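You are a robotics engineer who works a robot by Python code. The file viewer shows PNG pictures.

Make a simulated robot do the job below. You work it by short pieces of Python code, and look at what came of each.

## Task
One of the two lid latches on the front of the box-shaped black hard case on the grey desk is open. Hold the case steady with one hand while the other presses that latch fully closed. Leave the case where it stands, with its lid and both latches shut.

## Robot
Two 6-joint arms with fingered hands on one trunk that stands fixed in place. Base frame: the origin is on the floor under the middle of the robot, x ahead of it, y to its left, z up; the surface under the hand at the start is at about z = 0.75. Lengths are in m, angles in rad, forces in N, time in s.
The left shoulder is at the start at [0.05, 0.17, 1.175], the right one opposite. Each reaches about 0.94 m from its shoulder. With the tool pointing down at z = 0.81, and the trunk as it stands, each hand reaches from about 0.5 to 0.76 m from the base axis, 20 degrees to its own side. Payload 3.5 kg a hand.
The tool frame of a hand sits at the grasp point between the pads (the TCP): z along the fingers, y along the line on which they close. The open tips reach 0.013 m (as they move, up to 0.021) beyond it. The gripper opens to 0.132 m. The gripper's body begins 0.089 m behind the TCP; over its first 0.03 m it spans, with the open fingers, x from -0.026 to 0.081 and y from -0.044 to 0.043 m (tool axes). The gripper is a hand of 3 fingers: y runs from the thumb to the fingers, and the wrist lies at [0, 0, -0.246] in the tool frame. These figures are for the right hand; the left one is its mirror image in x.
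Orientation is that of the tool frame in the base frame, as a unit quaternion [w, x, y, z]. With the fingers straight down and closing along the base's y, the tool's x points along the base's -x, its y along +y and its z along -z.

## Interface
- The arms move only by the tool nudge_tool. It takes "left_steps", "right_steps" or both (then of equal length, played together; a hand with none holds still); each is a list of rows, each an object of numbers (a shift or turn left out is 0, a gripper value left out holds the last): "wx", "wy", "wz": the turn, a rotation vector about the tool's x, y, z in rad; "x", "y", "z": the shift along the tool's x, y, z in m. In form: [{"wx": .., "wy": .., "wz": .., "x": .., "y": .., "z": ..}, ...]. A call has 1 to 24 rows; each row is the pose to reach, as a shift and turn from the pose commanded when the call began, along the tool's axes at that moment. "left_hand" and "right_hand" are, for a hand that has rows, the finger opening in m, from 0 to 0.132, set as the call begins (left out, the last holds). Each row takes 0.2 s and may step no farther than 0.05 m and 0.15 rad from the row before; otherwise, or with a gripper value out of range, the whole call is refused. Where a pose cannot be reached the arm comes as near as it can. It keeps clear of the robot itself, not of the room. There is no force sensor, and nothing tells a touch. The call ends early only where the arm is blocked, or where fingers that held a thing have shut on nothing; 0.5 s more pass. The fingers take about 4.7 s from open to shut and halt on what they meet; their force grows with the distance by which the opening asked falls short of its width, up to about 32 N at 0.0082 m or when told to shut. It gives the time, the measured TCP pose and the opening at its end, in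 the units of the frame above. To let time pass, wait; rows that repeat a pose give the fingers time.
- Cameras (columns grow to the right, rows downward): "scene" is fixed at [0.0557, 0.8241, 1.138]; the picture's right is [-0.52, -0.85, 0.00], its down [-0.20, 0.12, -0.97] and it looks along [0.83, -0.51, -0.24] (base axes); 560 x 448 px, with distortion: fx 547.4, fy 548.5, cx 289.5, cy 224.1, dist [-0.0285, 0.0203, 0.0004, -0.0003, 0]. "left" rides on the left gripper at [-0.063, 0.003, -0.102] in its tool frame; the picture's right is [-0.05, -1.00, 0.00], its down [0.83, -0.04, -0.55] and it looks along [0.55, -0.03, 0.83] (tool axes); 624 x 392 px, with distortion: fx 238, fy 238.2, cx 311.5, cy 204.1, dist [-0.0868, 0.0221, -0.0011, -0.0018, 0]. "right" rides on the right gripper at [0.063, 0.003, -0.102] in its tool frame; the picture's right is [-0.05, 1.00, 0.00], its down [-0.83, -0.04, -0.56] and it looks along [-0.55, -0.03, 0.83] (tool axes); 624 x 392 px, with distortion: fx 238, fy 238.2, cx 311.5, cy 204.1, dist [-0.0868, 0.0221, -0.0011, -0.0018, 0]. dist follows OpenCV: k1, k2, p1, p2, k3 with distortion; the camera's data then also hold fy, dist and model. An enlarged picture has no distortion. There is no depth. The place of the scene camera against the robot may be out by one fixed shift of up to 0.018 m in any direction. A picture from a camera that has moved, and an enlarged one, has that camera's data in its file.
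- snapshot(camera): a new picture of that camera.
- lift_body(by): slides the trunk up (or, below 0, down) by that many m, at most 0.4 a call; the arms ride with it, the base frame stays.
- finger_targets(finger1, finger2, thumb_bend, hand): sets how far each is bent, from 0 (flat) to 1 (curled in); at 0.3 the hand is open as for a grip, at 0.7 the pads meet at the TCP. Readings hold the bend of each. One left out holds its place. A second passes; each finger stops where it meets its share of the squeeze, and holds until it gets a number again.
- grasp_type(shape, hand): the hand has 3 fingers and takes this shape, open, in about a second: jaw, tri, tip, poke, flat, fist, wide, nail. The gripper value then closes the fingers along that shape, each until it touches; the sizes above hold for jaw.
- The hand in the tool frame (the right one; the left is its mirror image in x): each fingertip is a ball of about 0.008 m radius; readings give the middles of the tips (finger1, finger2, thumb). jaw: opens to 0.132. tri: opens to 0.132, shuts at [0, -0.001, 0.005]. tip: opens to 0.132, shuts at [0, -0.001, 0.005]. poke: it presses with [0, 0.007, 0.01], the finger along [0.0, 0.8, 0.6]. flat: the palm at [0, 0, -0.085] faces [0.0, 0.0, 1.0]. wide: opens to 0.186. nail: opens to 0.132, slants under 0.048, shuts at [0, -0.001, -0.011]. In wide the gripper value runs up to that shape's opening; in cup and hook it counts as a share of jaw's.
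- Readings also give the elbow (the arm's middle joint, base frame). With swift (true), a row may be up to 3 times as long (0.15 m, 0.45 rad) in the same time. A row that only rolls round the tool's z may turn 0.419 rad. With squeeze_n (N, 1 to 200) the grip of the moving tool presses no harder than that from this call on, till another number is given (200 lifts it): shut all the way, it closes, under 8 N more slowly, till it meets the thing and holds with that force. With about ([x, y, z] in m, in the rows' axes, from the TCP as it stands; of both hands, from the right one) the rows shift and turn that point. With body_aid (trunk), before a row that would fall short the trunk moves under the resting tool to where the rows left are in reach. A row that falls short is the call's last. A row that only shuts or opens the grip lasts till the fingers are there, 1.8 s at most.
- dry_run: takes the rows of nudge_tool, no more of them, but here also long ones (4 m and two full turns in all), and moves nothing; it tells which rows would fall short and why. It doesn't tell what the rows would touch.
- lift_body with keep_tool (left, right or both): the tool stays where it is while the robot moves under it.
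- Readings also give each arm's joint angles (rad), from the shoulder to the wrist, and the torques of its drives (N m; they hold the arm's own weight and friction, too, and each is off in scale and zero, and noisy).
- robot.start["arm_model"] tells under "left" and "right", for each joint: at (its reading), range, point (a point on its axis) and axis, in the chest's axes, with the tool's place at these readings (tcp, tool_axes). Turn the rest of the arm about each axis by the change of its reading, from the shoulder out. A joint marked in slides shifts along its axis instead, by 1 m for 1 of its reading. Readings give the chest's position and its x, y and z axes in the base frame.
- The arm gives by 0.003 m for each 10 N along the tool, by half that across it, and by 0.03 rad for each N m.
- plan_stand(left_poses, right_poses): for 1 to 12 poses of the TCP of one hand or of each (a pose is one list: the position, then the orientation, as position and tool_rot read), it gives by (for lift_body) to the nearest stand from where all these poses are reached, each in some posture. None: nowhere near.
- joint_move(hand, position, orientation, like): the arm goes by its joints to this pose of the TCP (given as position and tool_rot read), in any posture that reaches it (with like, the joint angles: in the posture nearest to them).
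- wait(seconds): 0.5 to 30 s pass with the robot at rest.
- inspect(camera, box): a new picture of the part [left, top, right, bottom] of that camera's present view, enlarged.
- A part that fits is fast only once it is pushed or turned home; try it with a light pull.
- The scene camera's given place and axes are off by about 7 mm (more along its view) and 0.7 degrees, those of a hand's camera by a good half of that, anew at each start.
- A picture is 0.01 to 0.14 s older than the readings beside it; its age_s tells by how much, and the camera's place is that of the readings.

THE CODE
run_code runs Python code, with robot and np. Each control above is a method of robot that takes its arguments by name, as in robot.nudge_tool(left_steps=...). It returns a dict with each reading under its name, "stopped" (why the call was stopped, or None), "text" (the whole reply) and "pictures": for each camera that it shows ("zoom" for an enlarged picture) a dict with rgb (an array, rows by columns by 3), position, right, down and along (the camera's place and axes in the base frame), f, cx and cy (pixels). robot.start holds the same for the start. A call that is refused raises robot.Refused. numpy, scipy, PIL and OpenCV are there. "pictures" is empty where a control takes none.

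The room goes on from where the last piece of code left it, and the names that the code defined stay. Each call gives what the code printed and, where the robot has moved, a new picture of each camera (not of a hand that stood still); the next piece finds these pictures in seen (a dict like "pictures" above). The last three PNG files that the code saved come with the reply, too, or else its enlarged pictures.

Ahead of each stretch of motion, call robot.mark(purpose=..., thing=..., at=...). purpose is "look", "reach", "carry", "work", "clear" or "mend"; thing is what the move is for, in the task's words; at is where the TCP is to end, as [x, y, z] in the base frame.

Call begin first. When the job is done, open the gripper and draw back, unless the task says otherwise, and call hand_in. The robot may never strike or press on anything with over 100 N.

Request:
begin()

```text
The code runs in /workdir/runs/start0.
time: 0.0
left_position: [0.453, 0.494, 1.106]
left_tool_rot: [0.0, -0.001, 1.0, -0.002]
left_width: 0.1322
left_shape: jaw
left_bend: [0.3, 0.3, 0.3]
left_fingertips: [[-0.0121, 0.0743, 0.0053], [0.0119, 0.0733, 0.0054], [0.0, -0.0752, 0.004]]
left_joint angles: [0.677, 1.904, 0.0, 0.126, 0.002, -1.904, 0.894]
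left_joint torques: [0.01, 10.38, -0.3, 7.75, -0.01, 0.1, -0.05]
left_elbow: [0.3795, 0.4351, 1.3214]
right_position: [0.6653, 0.0762, 1.0587]
right_tool_rot: [0.0, 0.0, 1.0, 0.0]
right_width: 0.1317
right_shape: jaw
right_bend: [0.3, 0.3, 0.3]
right_fingertips: [[0.0117, 0.0742, 0.0049], [-0.0111, 0.0742, 0.0051], [-0.0001, -0.0751, 0.0044]]
right_joint angles: [-0.38, 1.765, 0.0, 0.255, 0.0, -1.765, -1.19]
right_joint torques: [1.58, 13.79, 0.24, 4.64, -0.06, -0.26, -0.04]
right_elbow: [0.5726, 0.0418, 1.286]
trunk travel left (down, up): [-0.66, 0.05]
chest position: [0.001, 0.0014, 1.1747]
chest axes: [[1.0, -0.0002, -0.0002], [0.0002, 1.0, -0.0007], [0.0002, 0.0007, 1.0]]
at 0 s; pictures: scene, right, left
```

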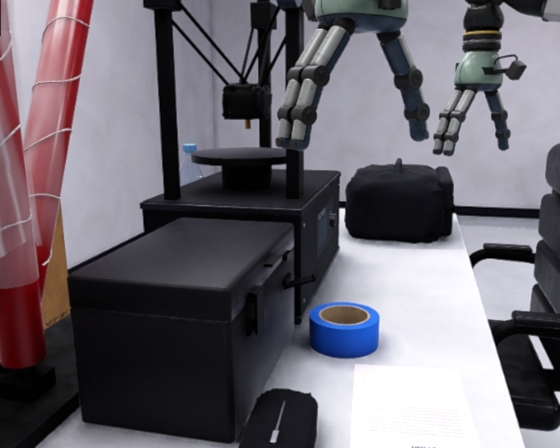

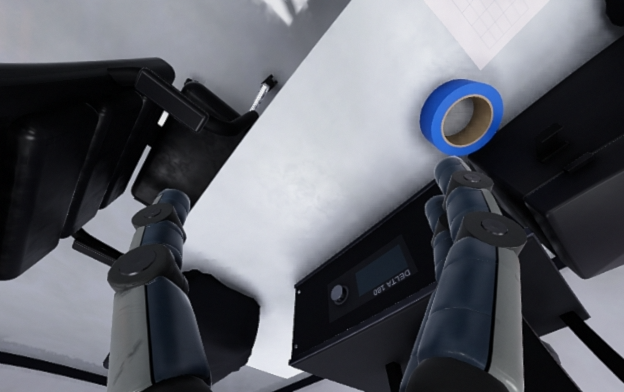

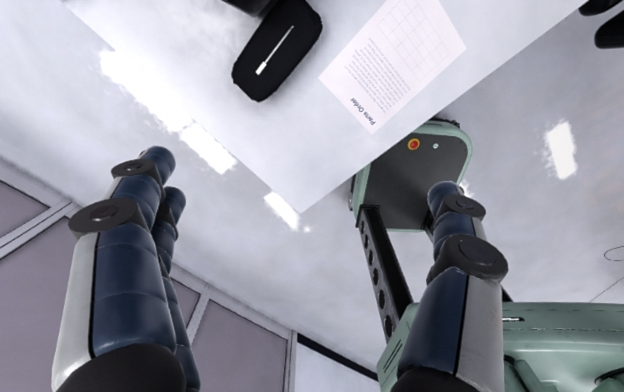

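```python
from PIL import Image
import cv2, json
S=robot.start
for k,v in S.items():
    if k not in('pictures','text'): print(k,v)
for c,p in S['pictures'].items():
    print(c,{k:v for k,v in p.items() if k!='rgb'})
def save(p,name,g=1.0,scale=1):
    im=p['rgb'].astype(float)/255
    im=(im**g*255).clip(0,255).astype(np.uint8)
    I=Image.fromarray(im)
    if scale!=1: I=I.resize((I.width*scale,I.height*scale),Image.BICUBIC)
    I.save(name)
r=robot.inspect(camera='scene',box=[50,180,350,448]); z1=r['pictures']['zoom']; save(z1,'a.png',0.55)
print(z1['rgb'].shape,{k:v for k,v in z1.items() if k!='rgb'})
r=robot.inspect(camera='scene',box=[220,230,340,350]); z2=r['pictures']['zoom']; save(z2,'b.png',0.5)
r=robot.inspect(camera='right',box=[464,60,624,290]); z3=r['pictures']['zoom']; save(z3,'c.png',0.5)
```

```text
stopped None
time 0.0
left_position [0.453, 0.494, 1.106]
left_tool_rot [0.0, -0.001, 1.0, -0.002]
left_width 0.1322
left_shape jaw
left_bend [0.3, 0.3, 0.3]
left_fingertips [[-0.0121, 0.0743, 0.0053], [0.0119, 0.0733, 0.0054], [0.0, -0.0752, 0.004]]
left_joint angles [0.677, 1.904, 0.0, 0.126, 0.002, -1.904, 0.894]
left_joint torques [0.01, 10.38, -0.3, 7.75, -0.01, 0.1, -0.05]
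left_elbow [0.3795, 0.4351, 1.3214]
right_position [0.6653, 0.0762, 1.0587]
right_tool_rot [0.0, 0.0, 1.0, 0.0]
right_width 0.1317
right_shape jaw
right_bend [0.3, 0.3, 0.3]
right_fingertips [[0.0117, 0.0742, 0.0049], [-0.0111, 0.0742, 0.0051], [-0.0001, -0.0751, 0.0044]]
right_joint angles [-0.38, 1.765, 0.0, 0.255, 0.0, -1.765, -1.19]
right_joint torques [1.58, 13.79, 0.24, 4.64, -0.06, -0.26, -0.04]
right_elbow [0.5726, 0.0418, 1.286]
trunk travel left (down, up) [-0.66, 0.05]
chest position [0.001, 0.0014, 1.1747]
chest axes [[1.0, -0.0002, -0.0002], [0.0002, 1.0, -0.0007], [0.0002, 0.0007, 1.0]]
arm_model {'left': {'at': [0.67754, 1.90485, 0.00017, 0.12636, 0.00244, -1.90328, 0.89361], 'range': [[-1.8675, 1.8675], [0.66323, 2.40855], [0.0, 0.0], [0.0, 0.27925], [-2.86234, 2.86234], [-2.00713, 2.00713], [-3.00197, 3.00197]], 'point': [[0.0498, 0.1693, -0.1292], [0.0498, 0.1692, 0.0008], [0.2706, 0.3468, 0.0993], [0.3784, 0.4335, 0.1474], [0.3784, 0.4335, 0.1474], [0.452, 0.4927, 0.1802], [0.4522, 0.4927, 0.1152]], 'axis': [[-0.0002, -0.0007, 1.0], [0.6268, -0.7792, -0.0004], [0.0, 0.0, 0.0], [0.736, 0.592, 0.3283], [-0.736, -0.592, -0.3283], [0.6262, -0.7797, 0.0019], [-0.0028, 0.0003, 1.0]], 'slides': [False, False, False, True, False, False, False], 'tcp': [0.4527, 0.4926, -0.0661], 'tool_axes': [[-1.0, 0.0005, -0.0028], [0.0005, 1.0, -0.0003], [0.0028, -0.0003, -1.0]]}, 'right': {'at': [-0.37978, 1.76523, 0.0, 0.25482, 0.0, -1.76523, -1.19084], 'range': [[-1.8675, 1.8675], [0.66323, 2.40855], [0.0, 0.0], [0.0, 0.27925], [-2.86234, 2.86234], [-2.00713, 2.00713], [-3.00197, 3.00197]], 'point': [[0.0498, -0.1707, -0.1294], [0.0498, -0.1708, 0.0006], [0.3232, -0.0617, 0.0587], [0.5736, 0.0382, 0.1119], [0.5736, 0.0382, 0.1119], [0.6648, 0.0746, 0.1312], [0.6648, 0.0746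, 0.0662]], 'axis': [[0.0002, 0.0007, -1.0], [0.3706, -0.9288, -0.0006], [0.0, 0.0, 0.0], [0.9113, 0.3635, 0.1936], [0.9113, 0.3635, 0.1936], [0.3706, -0.9288, -0.0005], [0.0001, 0.0006, -1.0]], 'slides': [False, False, False, True, False, False, False], 'tcp': [0.6648, 0.0747, -0.1151], 'tool_axes': [[-1.0, 0.0003, -0.0001], [0.0003, 1.0, 0.0006], [0.0001, 0.0006, -1.0]]}}
scene {'position': array([0.0557, 0.8241, 1.138 ]), 'right': array([-0.5234, -0.8521,  0.    ]), 'down': array([-0.2023,  0.1242, -0.9714]), 'along': array([ 0.8278, -0.5084, -0.2374]), 'f': 547.4, 'cx': 289.5, 'cy': 224.1, 'fy': 548.5, 'dist': array([-0.0285,  0.0203,  0.0004, -0.0003,  0.    ]), 'model': 'radial', 'age_s': 0.079}
right {'position': array([0.6014, 0.08  , 1.1604]), 'right': array([0.0541, 0.9985, 0.0011]), 'down': array([ 0.8301, -0.0456,  0.5557]), 'along': array([ 0.555 , -0.0291, -0.8314]), 'f': 238.0, 'cx': 311.5, 'cy': 204.1, 'fy': 238.2, 'dist': array([-0.0868,  0.0221, -0.0011, -0.0018,  0.    ]), 'model': 'radial', 'age_s': 0.087}
left {'position': array([0.5169, 0.498 , 1.2089]), 'right': array([ 0.0518, -0.9987,  0.0018]), 'down': array([-0.8313, -0.0421,  0.5543]), 'along': array([-0.5535, -0.0301, -0.8324]), 'f': 238.0, 'cx': 311.5, 'cy': 204.1, 'fy': 238.2, 'dist': array([-0.0868,  0.0221, -0.0011, -0.0018,  0.    ]), 'model': 'radial', 'age_s': 0.084}
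(445, 560, 3) {'position': array([0.0557, 0.8241, 1.138 ]), 'right': array([-0.5234, -0.8521,  0.    ]), 'down': array([-0.2023,  0.1242, -0.9714]), 'along': array([ 0.8278, -0.5084, -0.2374]), 'f': 905.5, 'cx': 429.1, 'cy': 73.2, 'age_s': 0.079}
at 0 s; pictures: a.png, b.png, c.png
```

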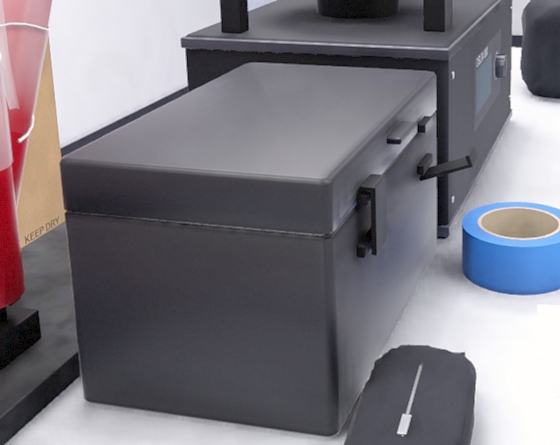

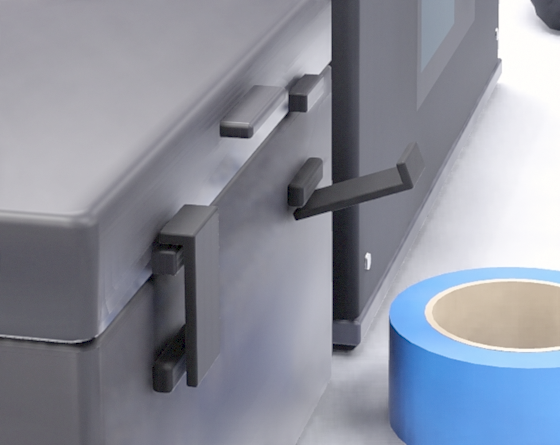

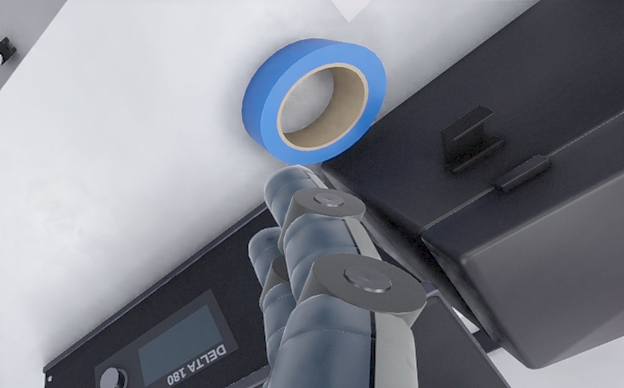

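```python
r=robot.inspect(camera='scene',box=[255,240,335,304]); z4=r['pictures']['zoom']; save(z4,'a.png',0.5,2)
r=robot.inspect(camera='right',box=[520,105,624,185]); z5=r['pictures']['zoom']; save(z5,'b.png',0.4,2)
r=robot.inspect(camera='right',box=[464,0,624,200]); z6=r['pictures']['zoom']; save(z6,'c.png',0.45,2)
for z in (z2,z3,z4,z5,z6): print(z['rgb'].shape,{k:v for k,v in z.items() if k!='rgb'})
```

```text
(445, 560, 3) {'position': array([0.0557, 0.8241, 1.138 ]), 'right': array([-0.5234, -0.8521,  0.    ]), 'down': array([-0.2023,  0.1242, -0.9714]), 'along': array([ 0.8278, -0.5084, -0.2374]), 'f': 2032.6, 'cx': 315.3, 'cy': -22.0, 'age_s': 0.079}
(388, 624, 3) {'position': array([0.6014, 0.08  , 1.1604]), 'right': array([0.0541, 0.9985, 0.0011]), 'down': array([ 0.8301, -0.0456,  0.5557]), 'along': array([ 0.555 , -0.0291, -0.8314]), 'f': 367.2, 'cx': 69.6, 'cy': 241.9, 'age_s': 0.087}
(445, 560, 3) {'position': array([0.0557, 0.8241, 1.138 ]), 'right': array([-0.5234, -0.8521,  0.    ]), 'down': array([-0.2023,  0.1242, -0.9714]), 'along': array([ 0.8278, -0.5084, -0.2374]), 'f': 3814.8, 'cx': 241.5, 'cy': -110.4, 'age_s': 0.079}
(388, 624, 3) {'position': array([0.6014, 0.08  , 1.1604]), 'right': array([0.0541, 0.9985, 0.0011]), 'down': array([ 0.8301, -0.0456,  0.5557]), 'along': array([ 0.555 , -0.0291, -0.8314]), 'f': 1052.8, 'cx': -942.7, 'cy': 477.1, 'age_s': 0.087}
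(388, 624, 3) {'position': array([0.6014, 0.08  , 1.1604]), 'right': array([0.0541, 0.9985, 0.0011]), 'down': array([ 0.8301, -0.0456,  0.5557]), 'along': array([ 0.555 , -0.0291, -0.8314]), 'f': 422.4, 'cx': -13.7, 'cy': 395.3, 'age_s': 0.087}
at 0 s; pictures: a.png, b.png, c.png
```

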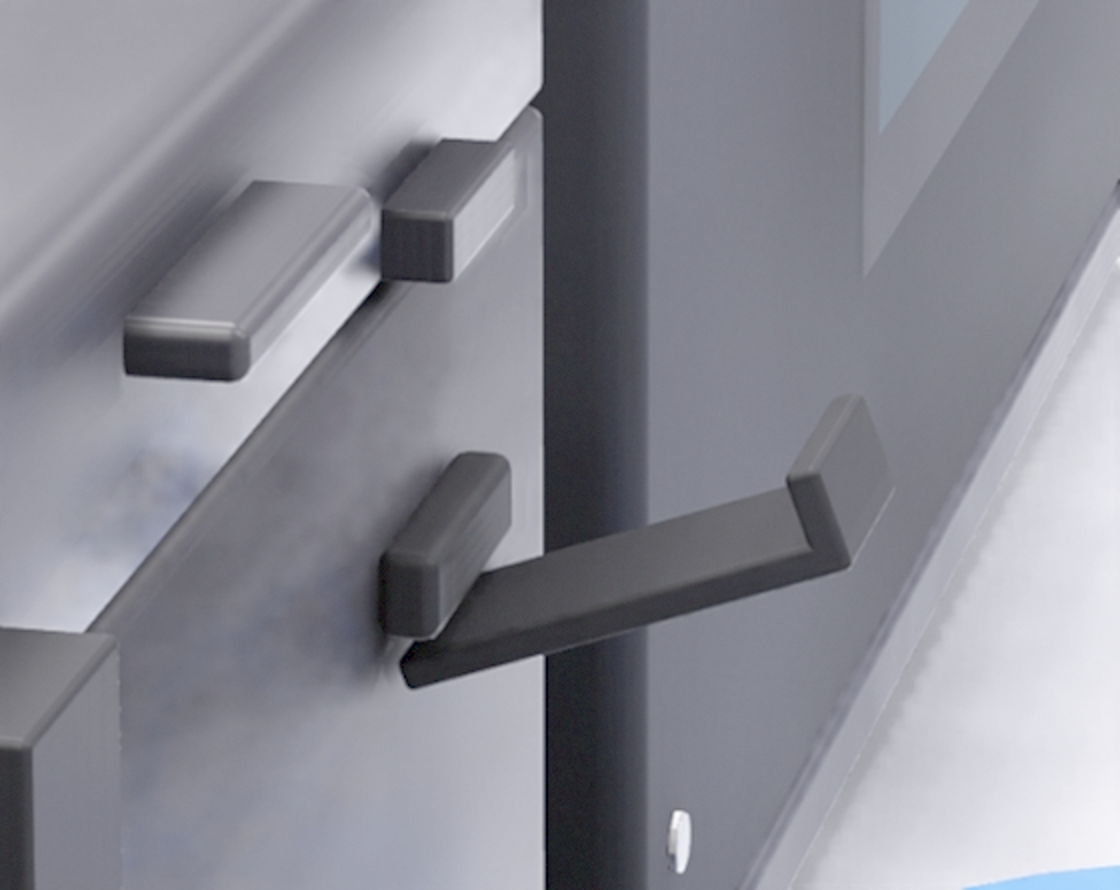

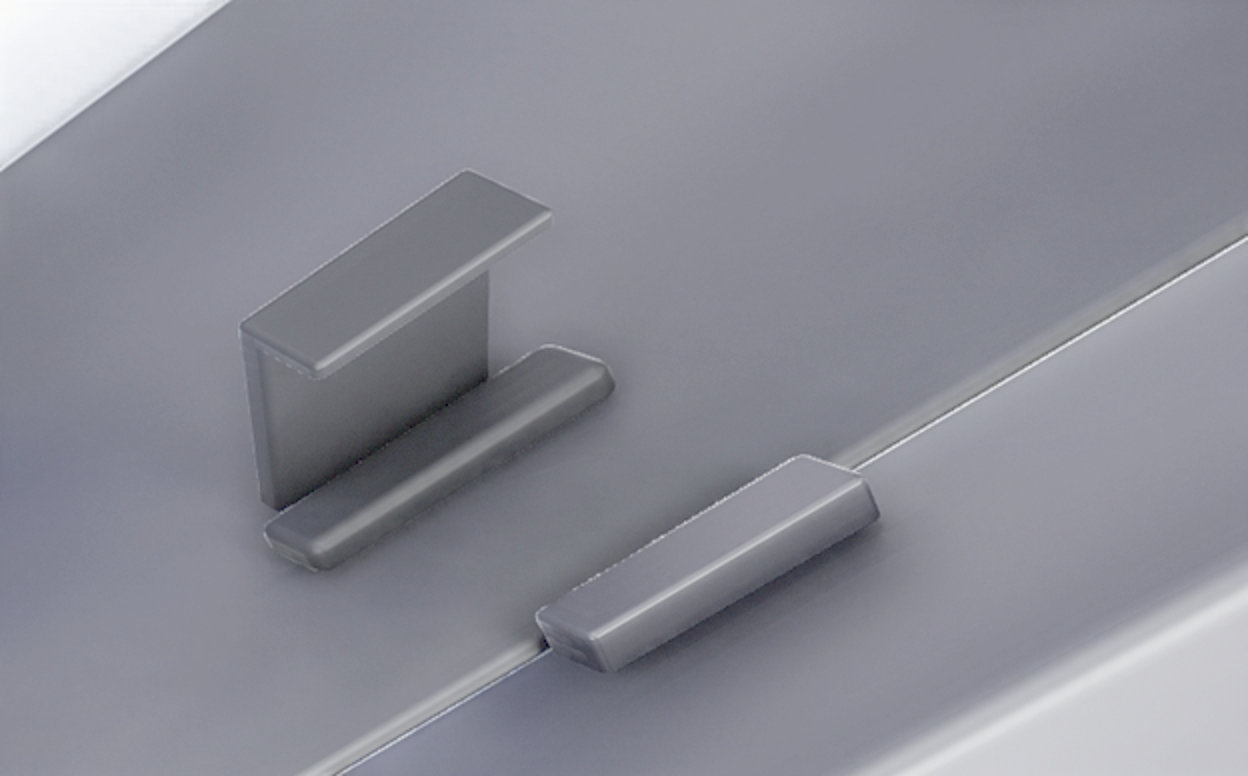

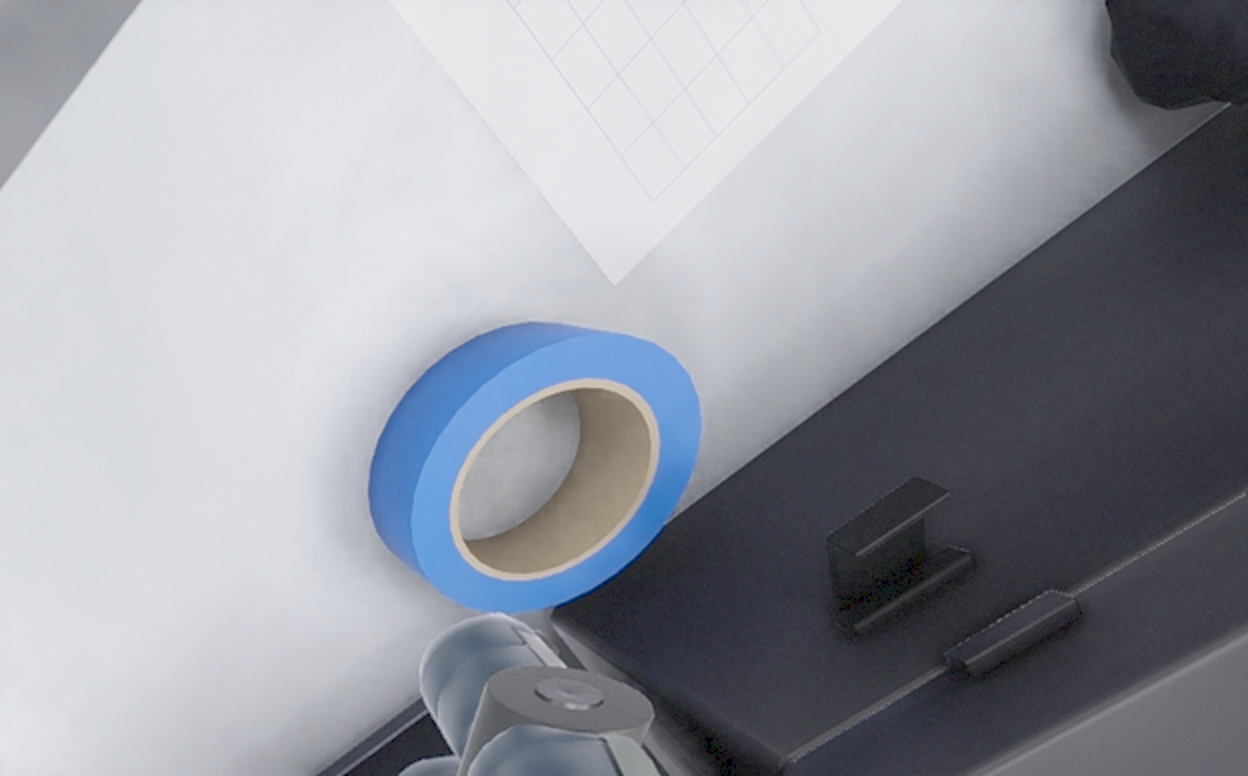

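```python
np.set_printoptions(precision=4,suppress=True)
def ray(p,u,v,s=1):
    if s!=1: u=(u+.5)/s-.5; v=(v+.5)/s-.5
    if 'dist' in p:
        K=np.array([[p['f'],0,p['cx']],[0,p['fy'],p['cy']],[0,0,1]])
        x,y=cv2.undistortPoints(np.array([[[u,v]]],float),K,np.array(p['dist']))[0,0]
    else: x=(u-p['cx'])/p['f']; y=(v-p['cy'])/p['f']
    d=p['right']*x+p['down']*y+p['along']; return np.array(p['position']),d/np.linalg.norm(d)
def tri(*rs):
    A=np.zeros((3,3));b=np.zeros(3)
    for o,d in rs:
        M=np.eye(3)-np.outer(d,d);A+=M;b+=M@o
    X=np.linalg.solve(A,b)
    return X,[round(float(np.linalg.norm(np.cross(X-o,d))),4) for o,d in rs]
def onz(r,z): o,d=r; return o+d*(z-o[2])/d[2]
def proj(p,X,s=1):
    X=np.atleast_2d(X)-p['position']
    c=np.stack([X@p['right'],X@p['down'],X@p['along']],1)
    if 'dist' in p:
        K=np.array([[p['f'],0,p['cx']],[0,p['fy'],p['cy']],[0,0,1]])
        uv=cv2.projectPoints(c,np.zeros(3),np.zeros(3),K,np.array(p['dist']))[0][:,0]
    else: uv=c[:,:2]/c[:,2:]*p['f']+[p['cx'],p['cy']]
    return (uv+.5)*s-.5
pts={'hook outer near':((851,566),(467,168)),'hook tip near':((820,472),(552,210)),'hook outer far':((895,485),(240,325)),'hook tip far':((860,395),(318,368)),
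'keep ft near':((450,215),(862,478)),'keep fb near':((450,281),(803,455)),'keep ft far':((515,143),(597,640)),'keep bt near':((385,212),(880,518)),'keep bt far':((443,140),(612,672)),
'block ft near':((436,560),(605,365)),'block ft far':((508,457),(318,550)),'block fb near':((436,637),(548,345))}
P={}
for k,(a,b) in pts.items():
    P[k],e=tri(ray(z4,*a,2),ray(z5,*b,2)); print(k,P[k],e)
sc=S['pictures']['scene'];rc=S['pictures']['right'];lc=S['pictures']['left']
print('paper corner',tri(ray(sc,355,365),ray(z6,615,286,2)))
print('case bottom far',tri(ray(z2,331,388),ray(z6,552,615,2)))
print('seam far',tri(ray(z4,541,100,2),ray(z6,785,765,2)))
print('top far front',tri(ray(z1,436,72),ray(z3,462,258)))
print('top far back',tri(ray(z1,250,62),ray(z3,535,368)))
for n,uv in dict(bfl=(335,436),bbl=(86,401)).items(): print(n,onz(ray(z1,*uv),0.75))
```

```text
hook outer near [0.6871 0.3915 0.8663] [0.001, 0.001]
hook tip near [0.6898 0.3941 0.8767] [0.0014, 0.0014]
hook outer far [0.7073 0.372  0.8659] [0.0011, 0.0011]
hook tip far [0.71   0.3751 0.8762] [0.0013, 0.0013]
keep ft near [0.7176 0.4231 0.903 ] [0.0019, 0.0019]
keep fb near [0.7174 0.4232 0.8957] [0.0018, 0.0018]
keep ft far [0.7387 0.4023 0.9029] [0.0024, 0.0024]
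keep bt near [0.7229 0.4282 0.9031] [0.0023, 0.0023]
keep bt far [0.7441 0.408  0.9025] [0.0021, 0.0021]
block ft near [0.7156 0.4261 0.8655] [0.0018, 0.0018]
block ft far [0.7422 0.4007 0.8649] [0.0019, 0.0019]
block fb near [0.7154 0.4263 0.8569] [0.0018, 0.0018]
paper corner (array([0.6371, 0.3527, 0.7409]), [0.0004, 0.0004])
case bottom far (array([0.7841, 0.372 , 0.739 ]), [0.0043, 0.0043])
seam far (array([0.7826, 0.3716, 0.8924]), [0.0025, 0.0025])
top far front (array([0.7832, 0.3709, 0.9317]), [0.0022, 0.0022])
top far back (array([0.9204, 0.5091, 0.9324]), [0.0031, 0.0031])
bfl [0.5518 0.5949 0.75  ]
bbl [0.6833 0.7315 0.75  ]
at 0 s; pictures: none, as the robot has not moved
```

```python
from scipy.spatial.transform import Rotation as Rot
from PIL import ImageDraw
def q2R(q): return Rot.from_quat([q[1],q[2],q[3],q[0]]).as_matrix()
def R2q(R): q=Rot.from_matrix(R).as_quat(); return [float(q[3]),float(q[0]),float(q[1]),float(q[2])]
def tips(r,h): return np.array(r[h+'_position'])+np.array(r[h+'_fingertips'])@q2R(r[h+'_tool_rot']).T
def over(p,name,balls=[],lines=[],g=0.55,s=2):
    im=((p['rgb'].astype(float)/255)**g*255).astype(np.uint8)
    I=Image.fromarray(im); I=I.resize((I.width*s,I.height*s),Image.BICUBIC); D=ImageDraw.Draw(I)
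    for X,rad in balls:
        u,v=proj(p,X,s)[0]; d=(X-p['position'])@p['along']; rr=max(2,rad*p['f']*s/d)
        D.ellipse([u-rr,v-rr,u+rr,v+rr],outline=(255,0,0))
    for a,b in lines:
        uv=proj(p,np.linspace(a,b,12),s); D.line([tuple(x) for x in uv],fill=(0,255,0))
    I.save(name)
z7=robot.inspect(camera='scene',box=[410,90,530,180])['pictures']['zoom']
z8=robot.inspect(camera='scene',box=[260,100,340,164])['pictures']['zoom']
B=[(x,0.008) for h in('left','right') for x in tips(S,h)]
over(z7,'a.png',B,g=.8); over(z8,'b.png',B,g=.7)
z9=robot.inspect(camera='scene',box=[215,275,295,339])['pictures']['zoom']; save(z9,'c.png',0.45,2)
```

```text
at 0 s; pictures: a.png, b.png, c.png
```

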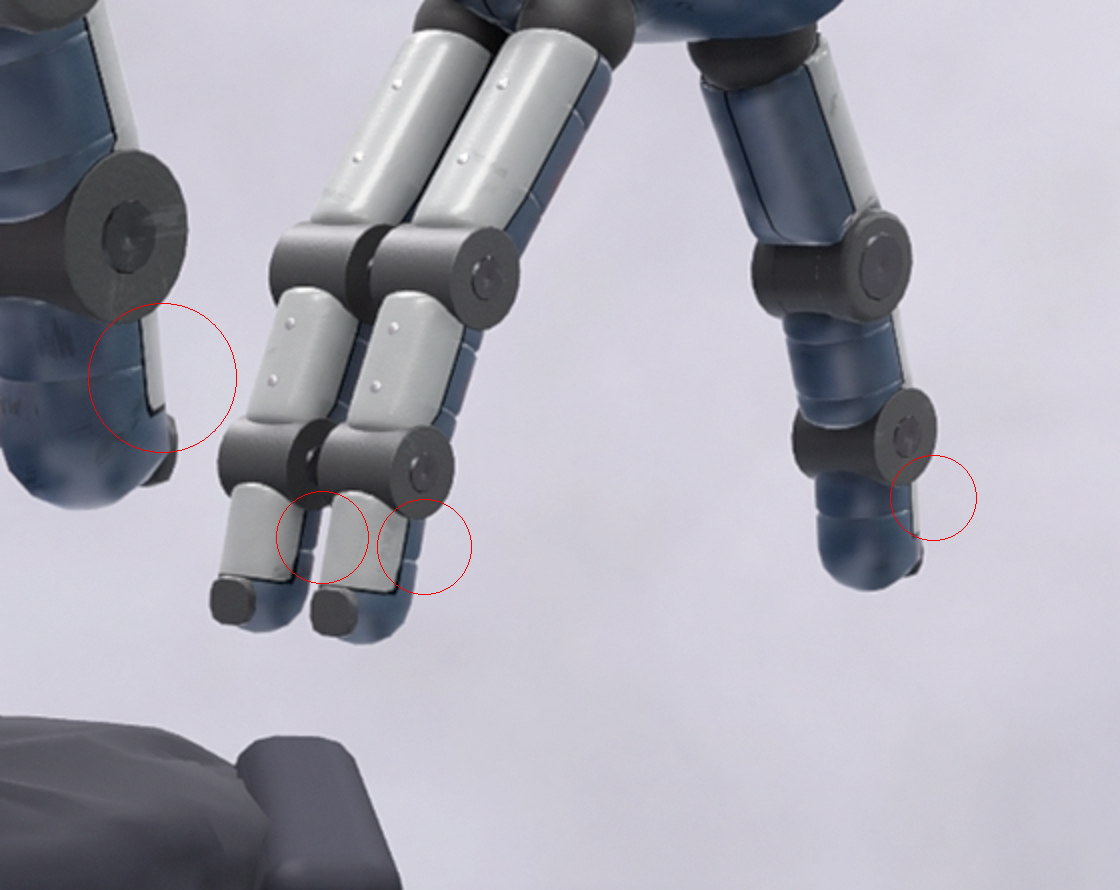

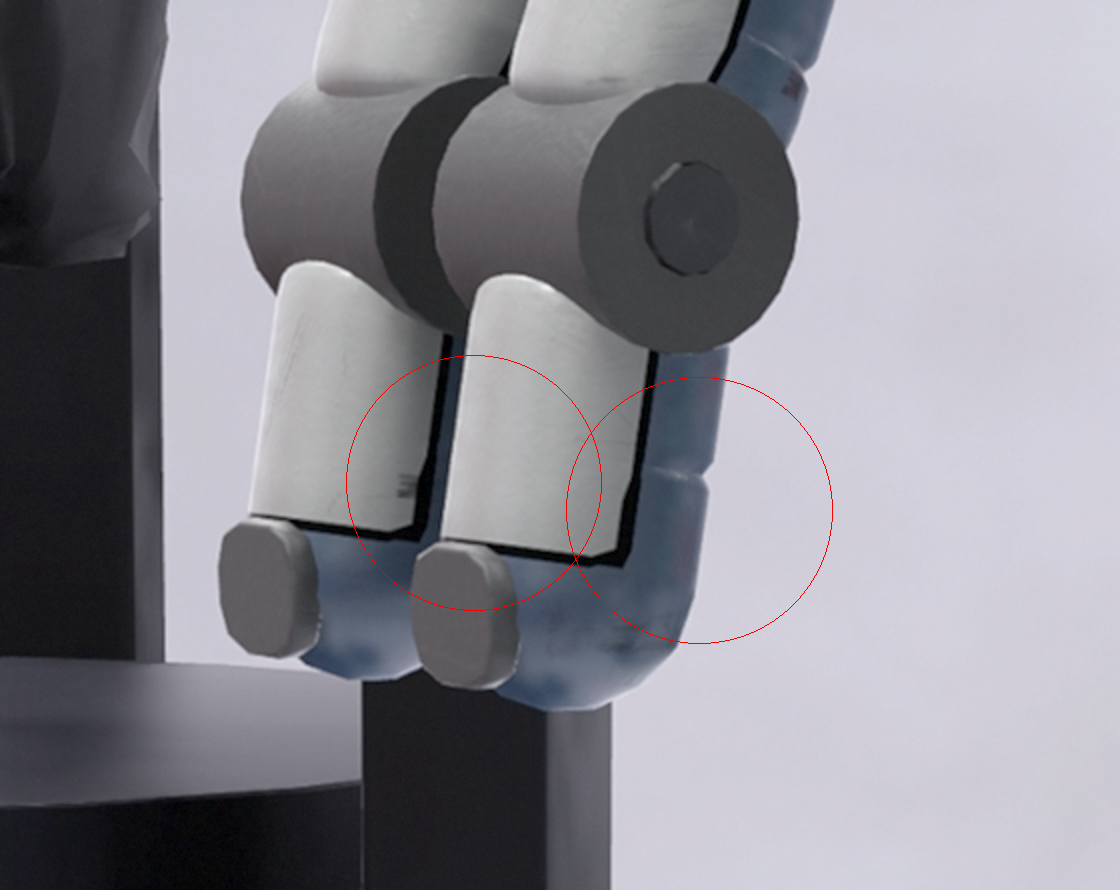

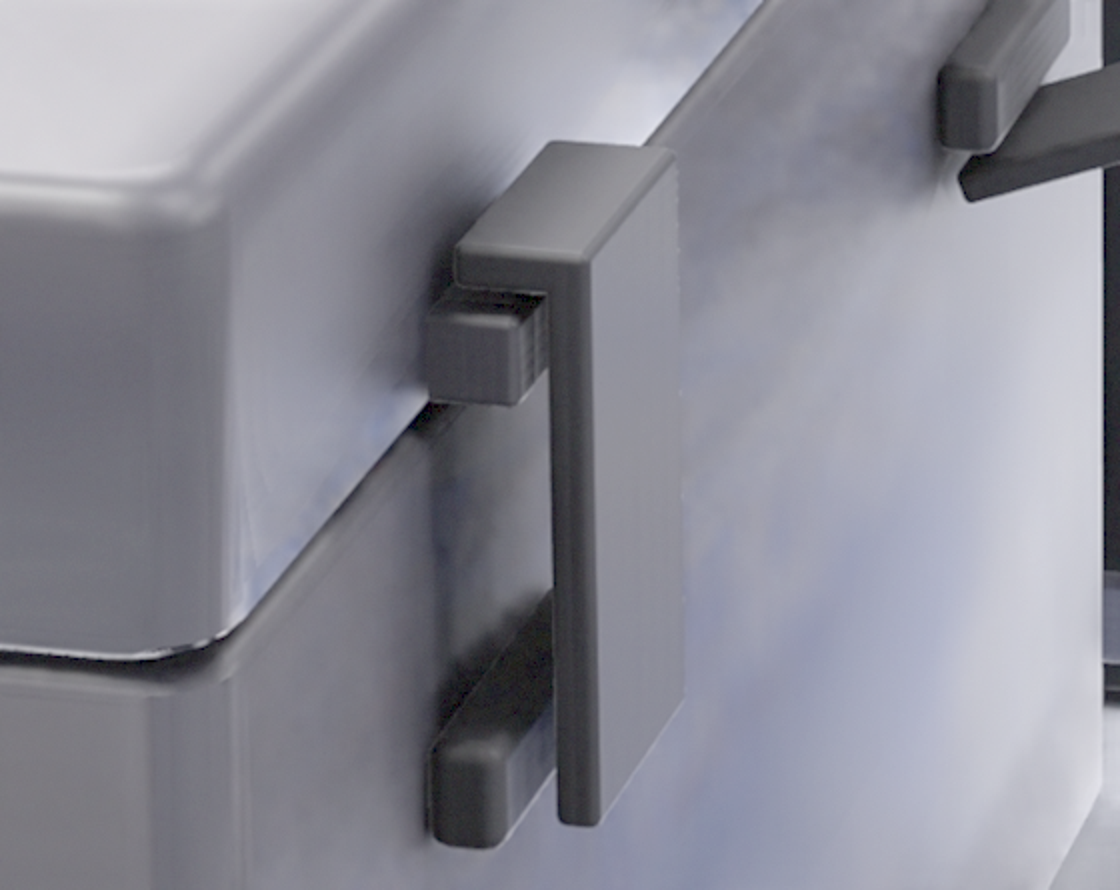

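```python
zr=robot.inspect(camera='right',box=[130,130,510,260])['pictures']['zoom']
zl=robot.inspect(camera='left',box=[110,120,490,250])['pictures']['zoom']
over(zr,'a.png',[(x,0.008) for x in tips(S,'right')],g=.6,s=3); over(zl,'b.png',[(x,0.008) for x in tips(S,'left')],g=.6,s=3)
zl2=robot.inspect(camera='left',box=[200,0,490,150])['pictures']['zoom']; save(zl2,'c.png',1.3,2)
```

```text
at 0 s; pictures: a.png, b.png, c.png
```

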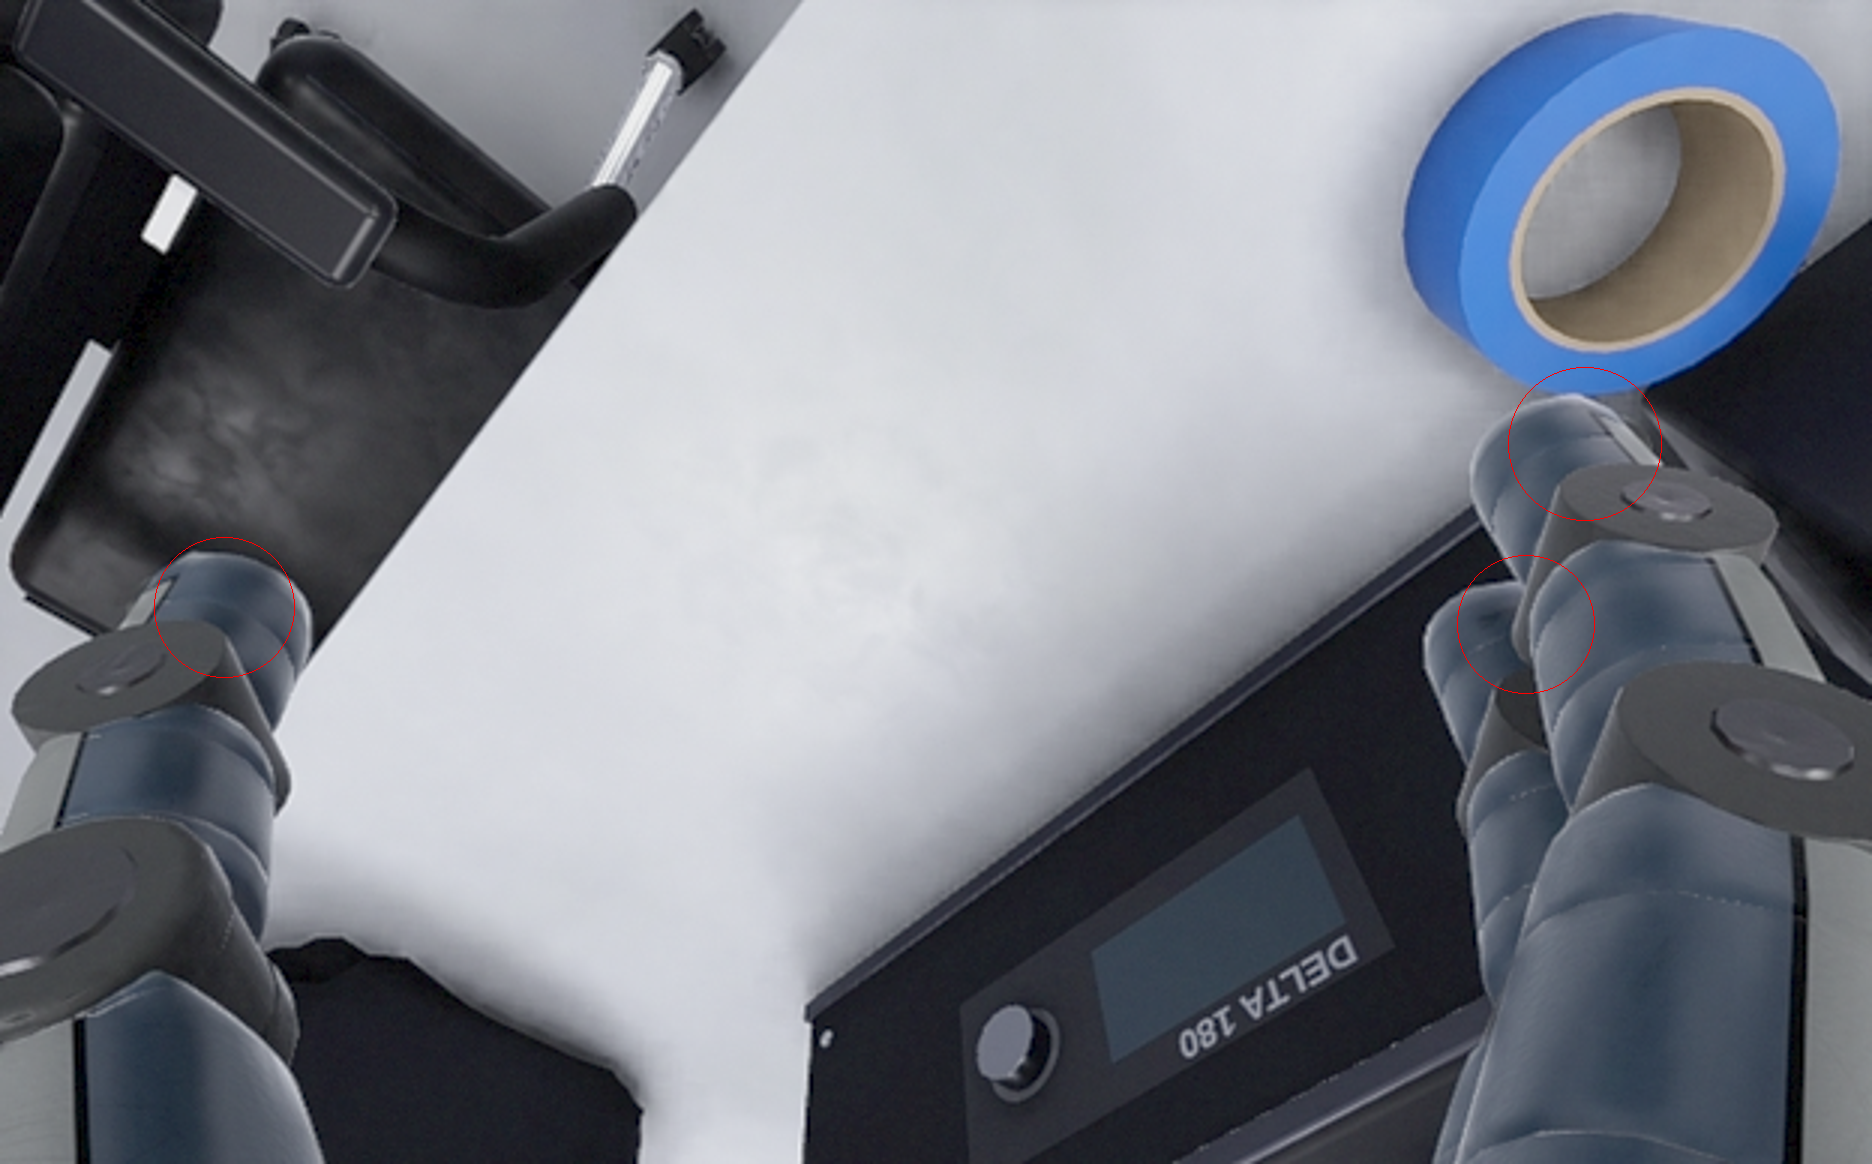

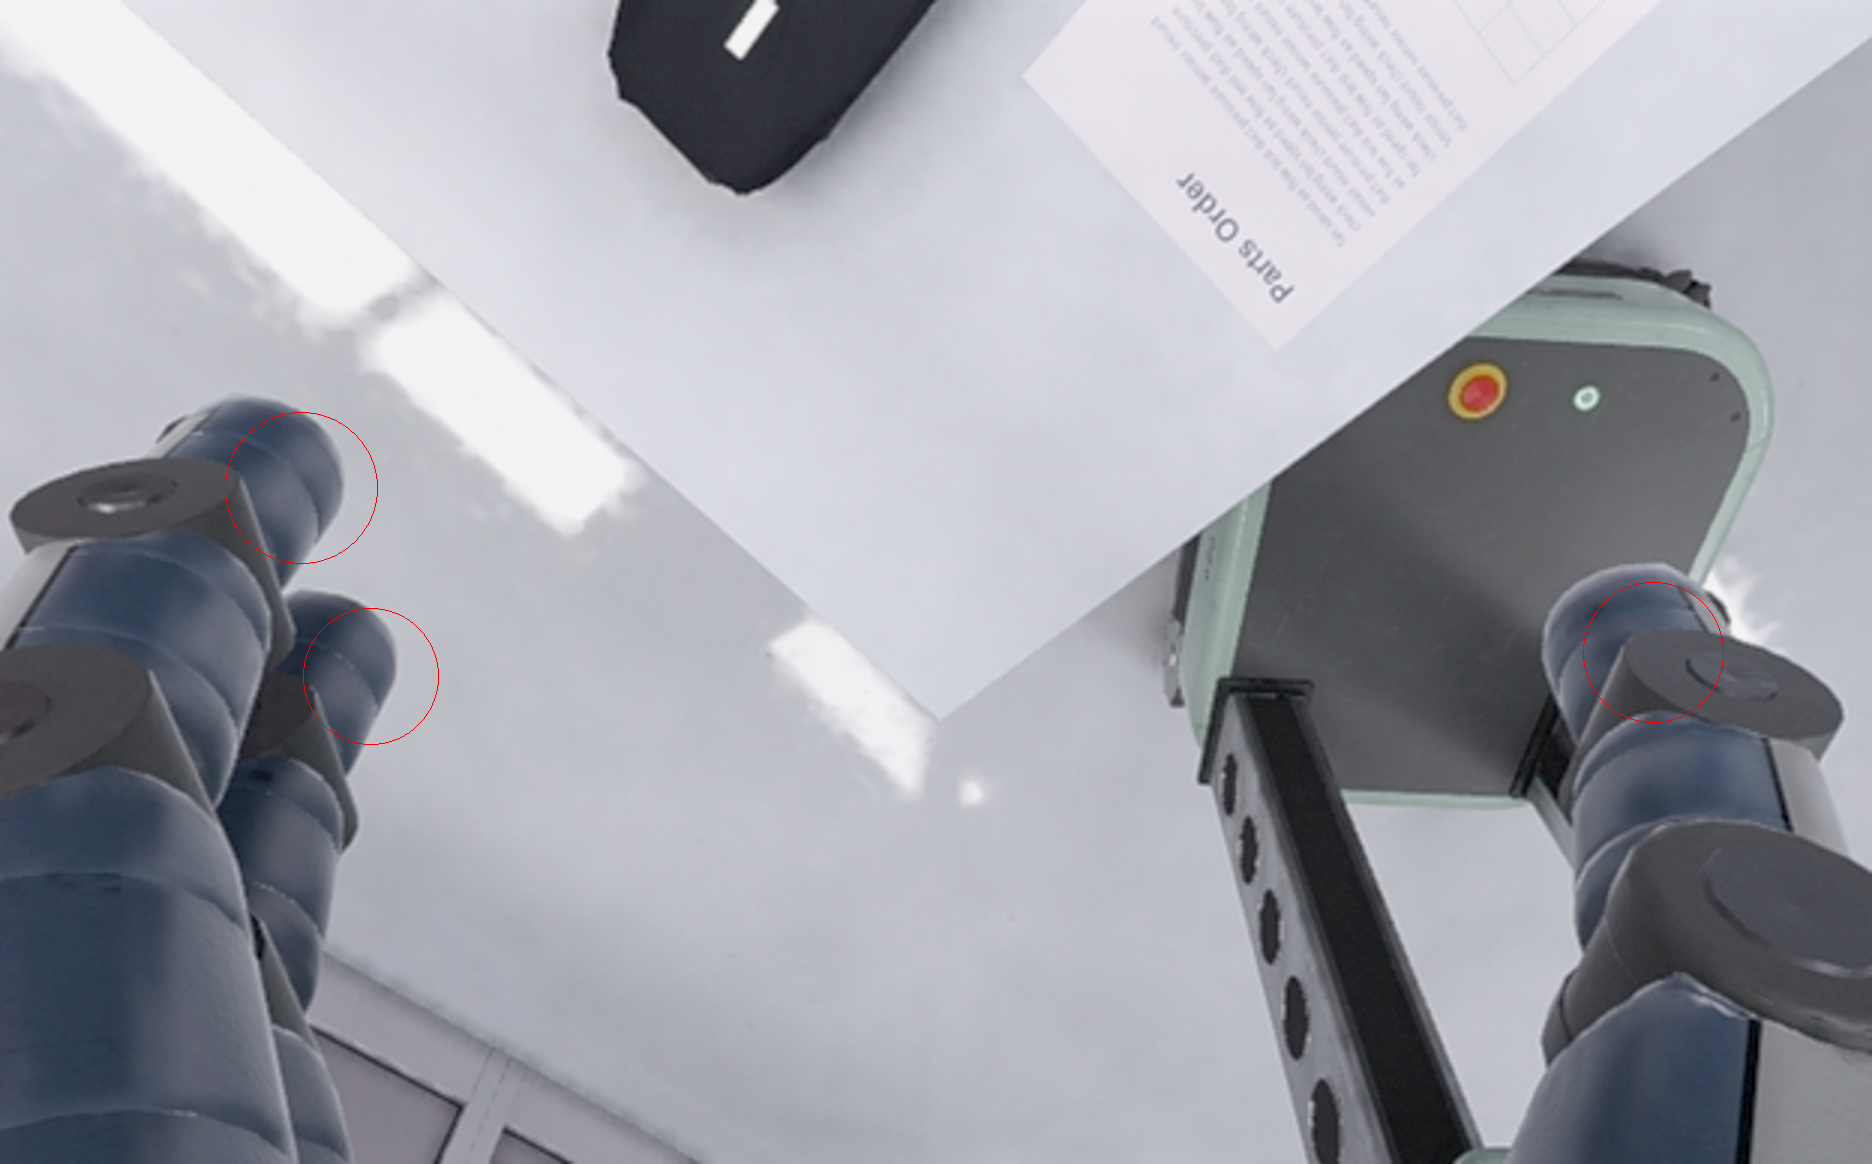

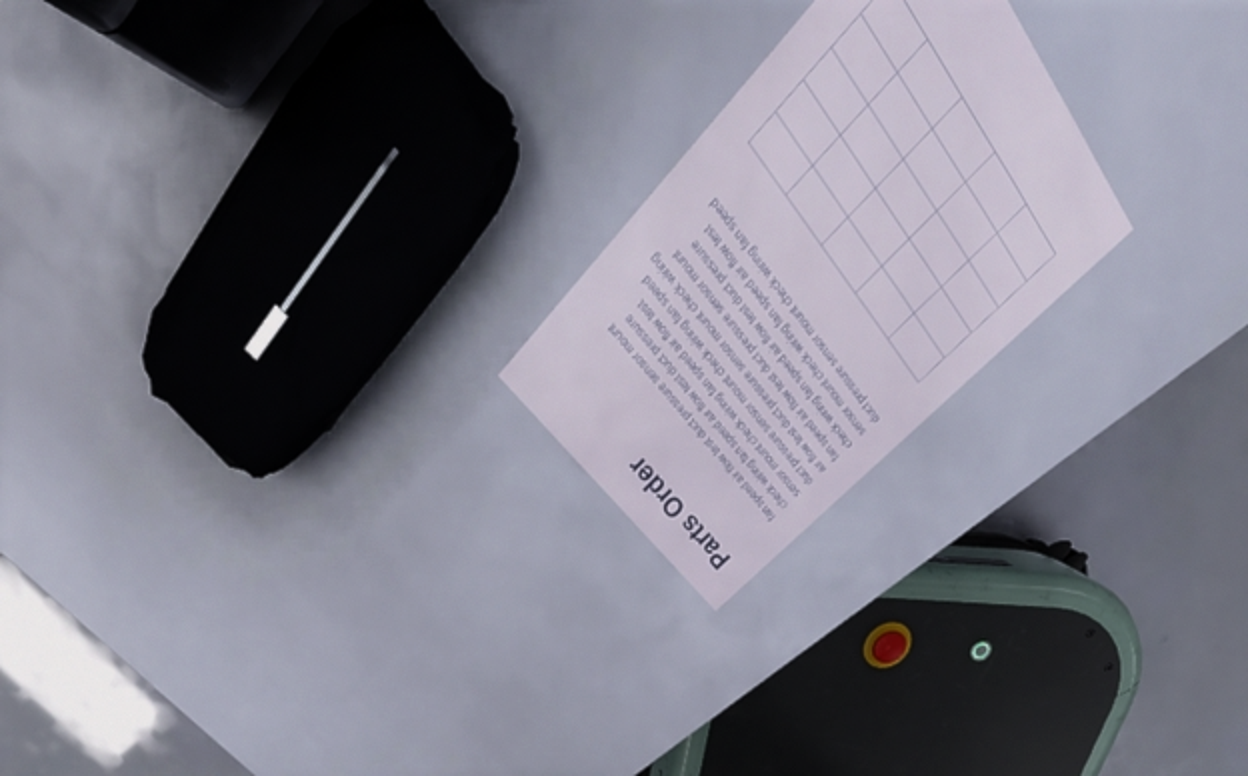

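```python
z10=robot.inspect(camera='scene',box=[340,340,490,448])['pictures']['zoom']; save(z10,'a.png',5,2)
z11=robot.inspect(camera='scene',box=[270,180,370,330])['pictures']['zoom']; save(z11,'b.png',.5,2)
z12=robot.inspect(camera='scene',box=[55,205,325,448])['pictures']['zoom']; save(z12,'c.png',.5,3)
```

```text
at 0 s; pictures: a.png, b.png, c.png
```

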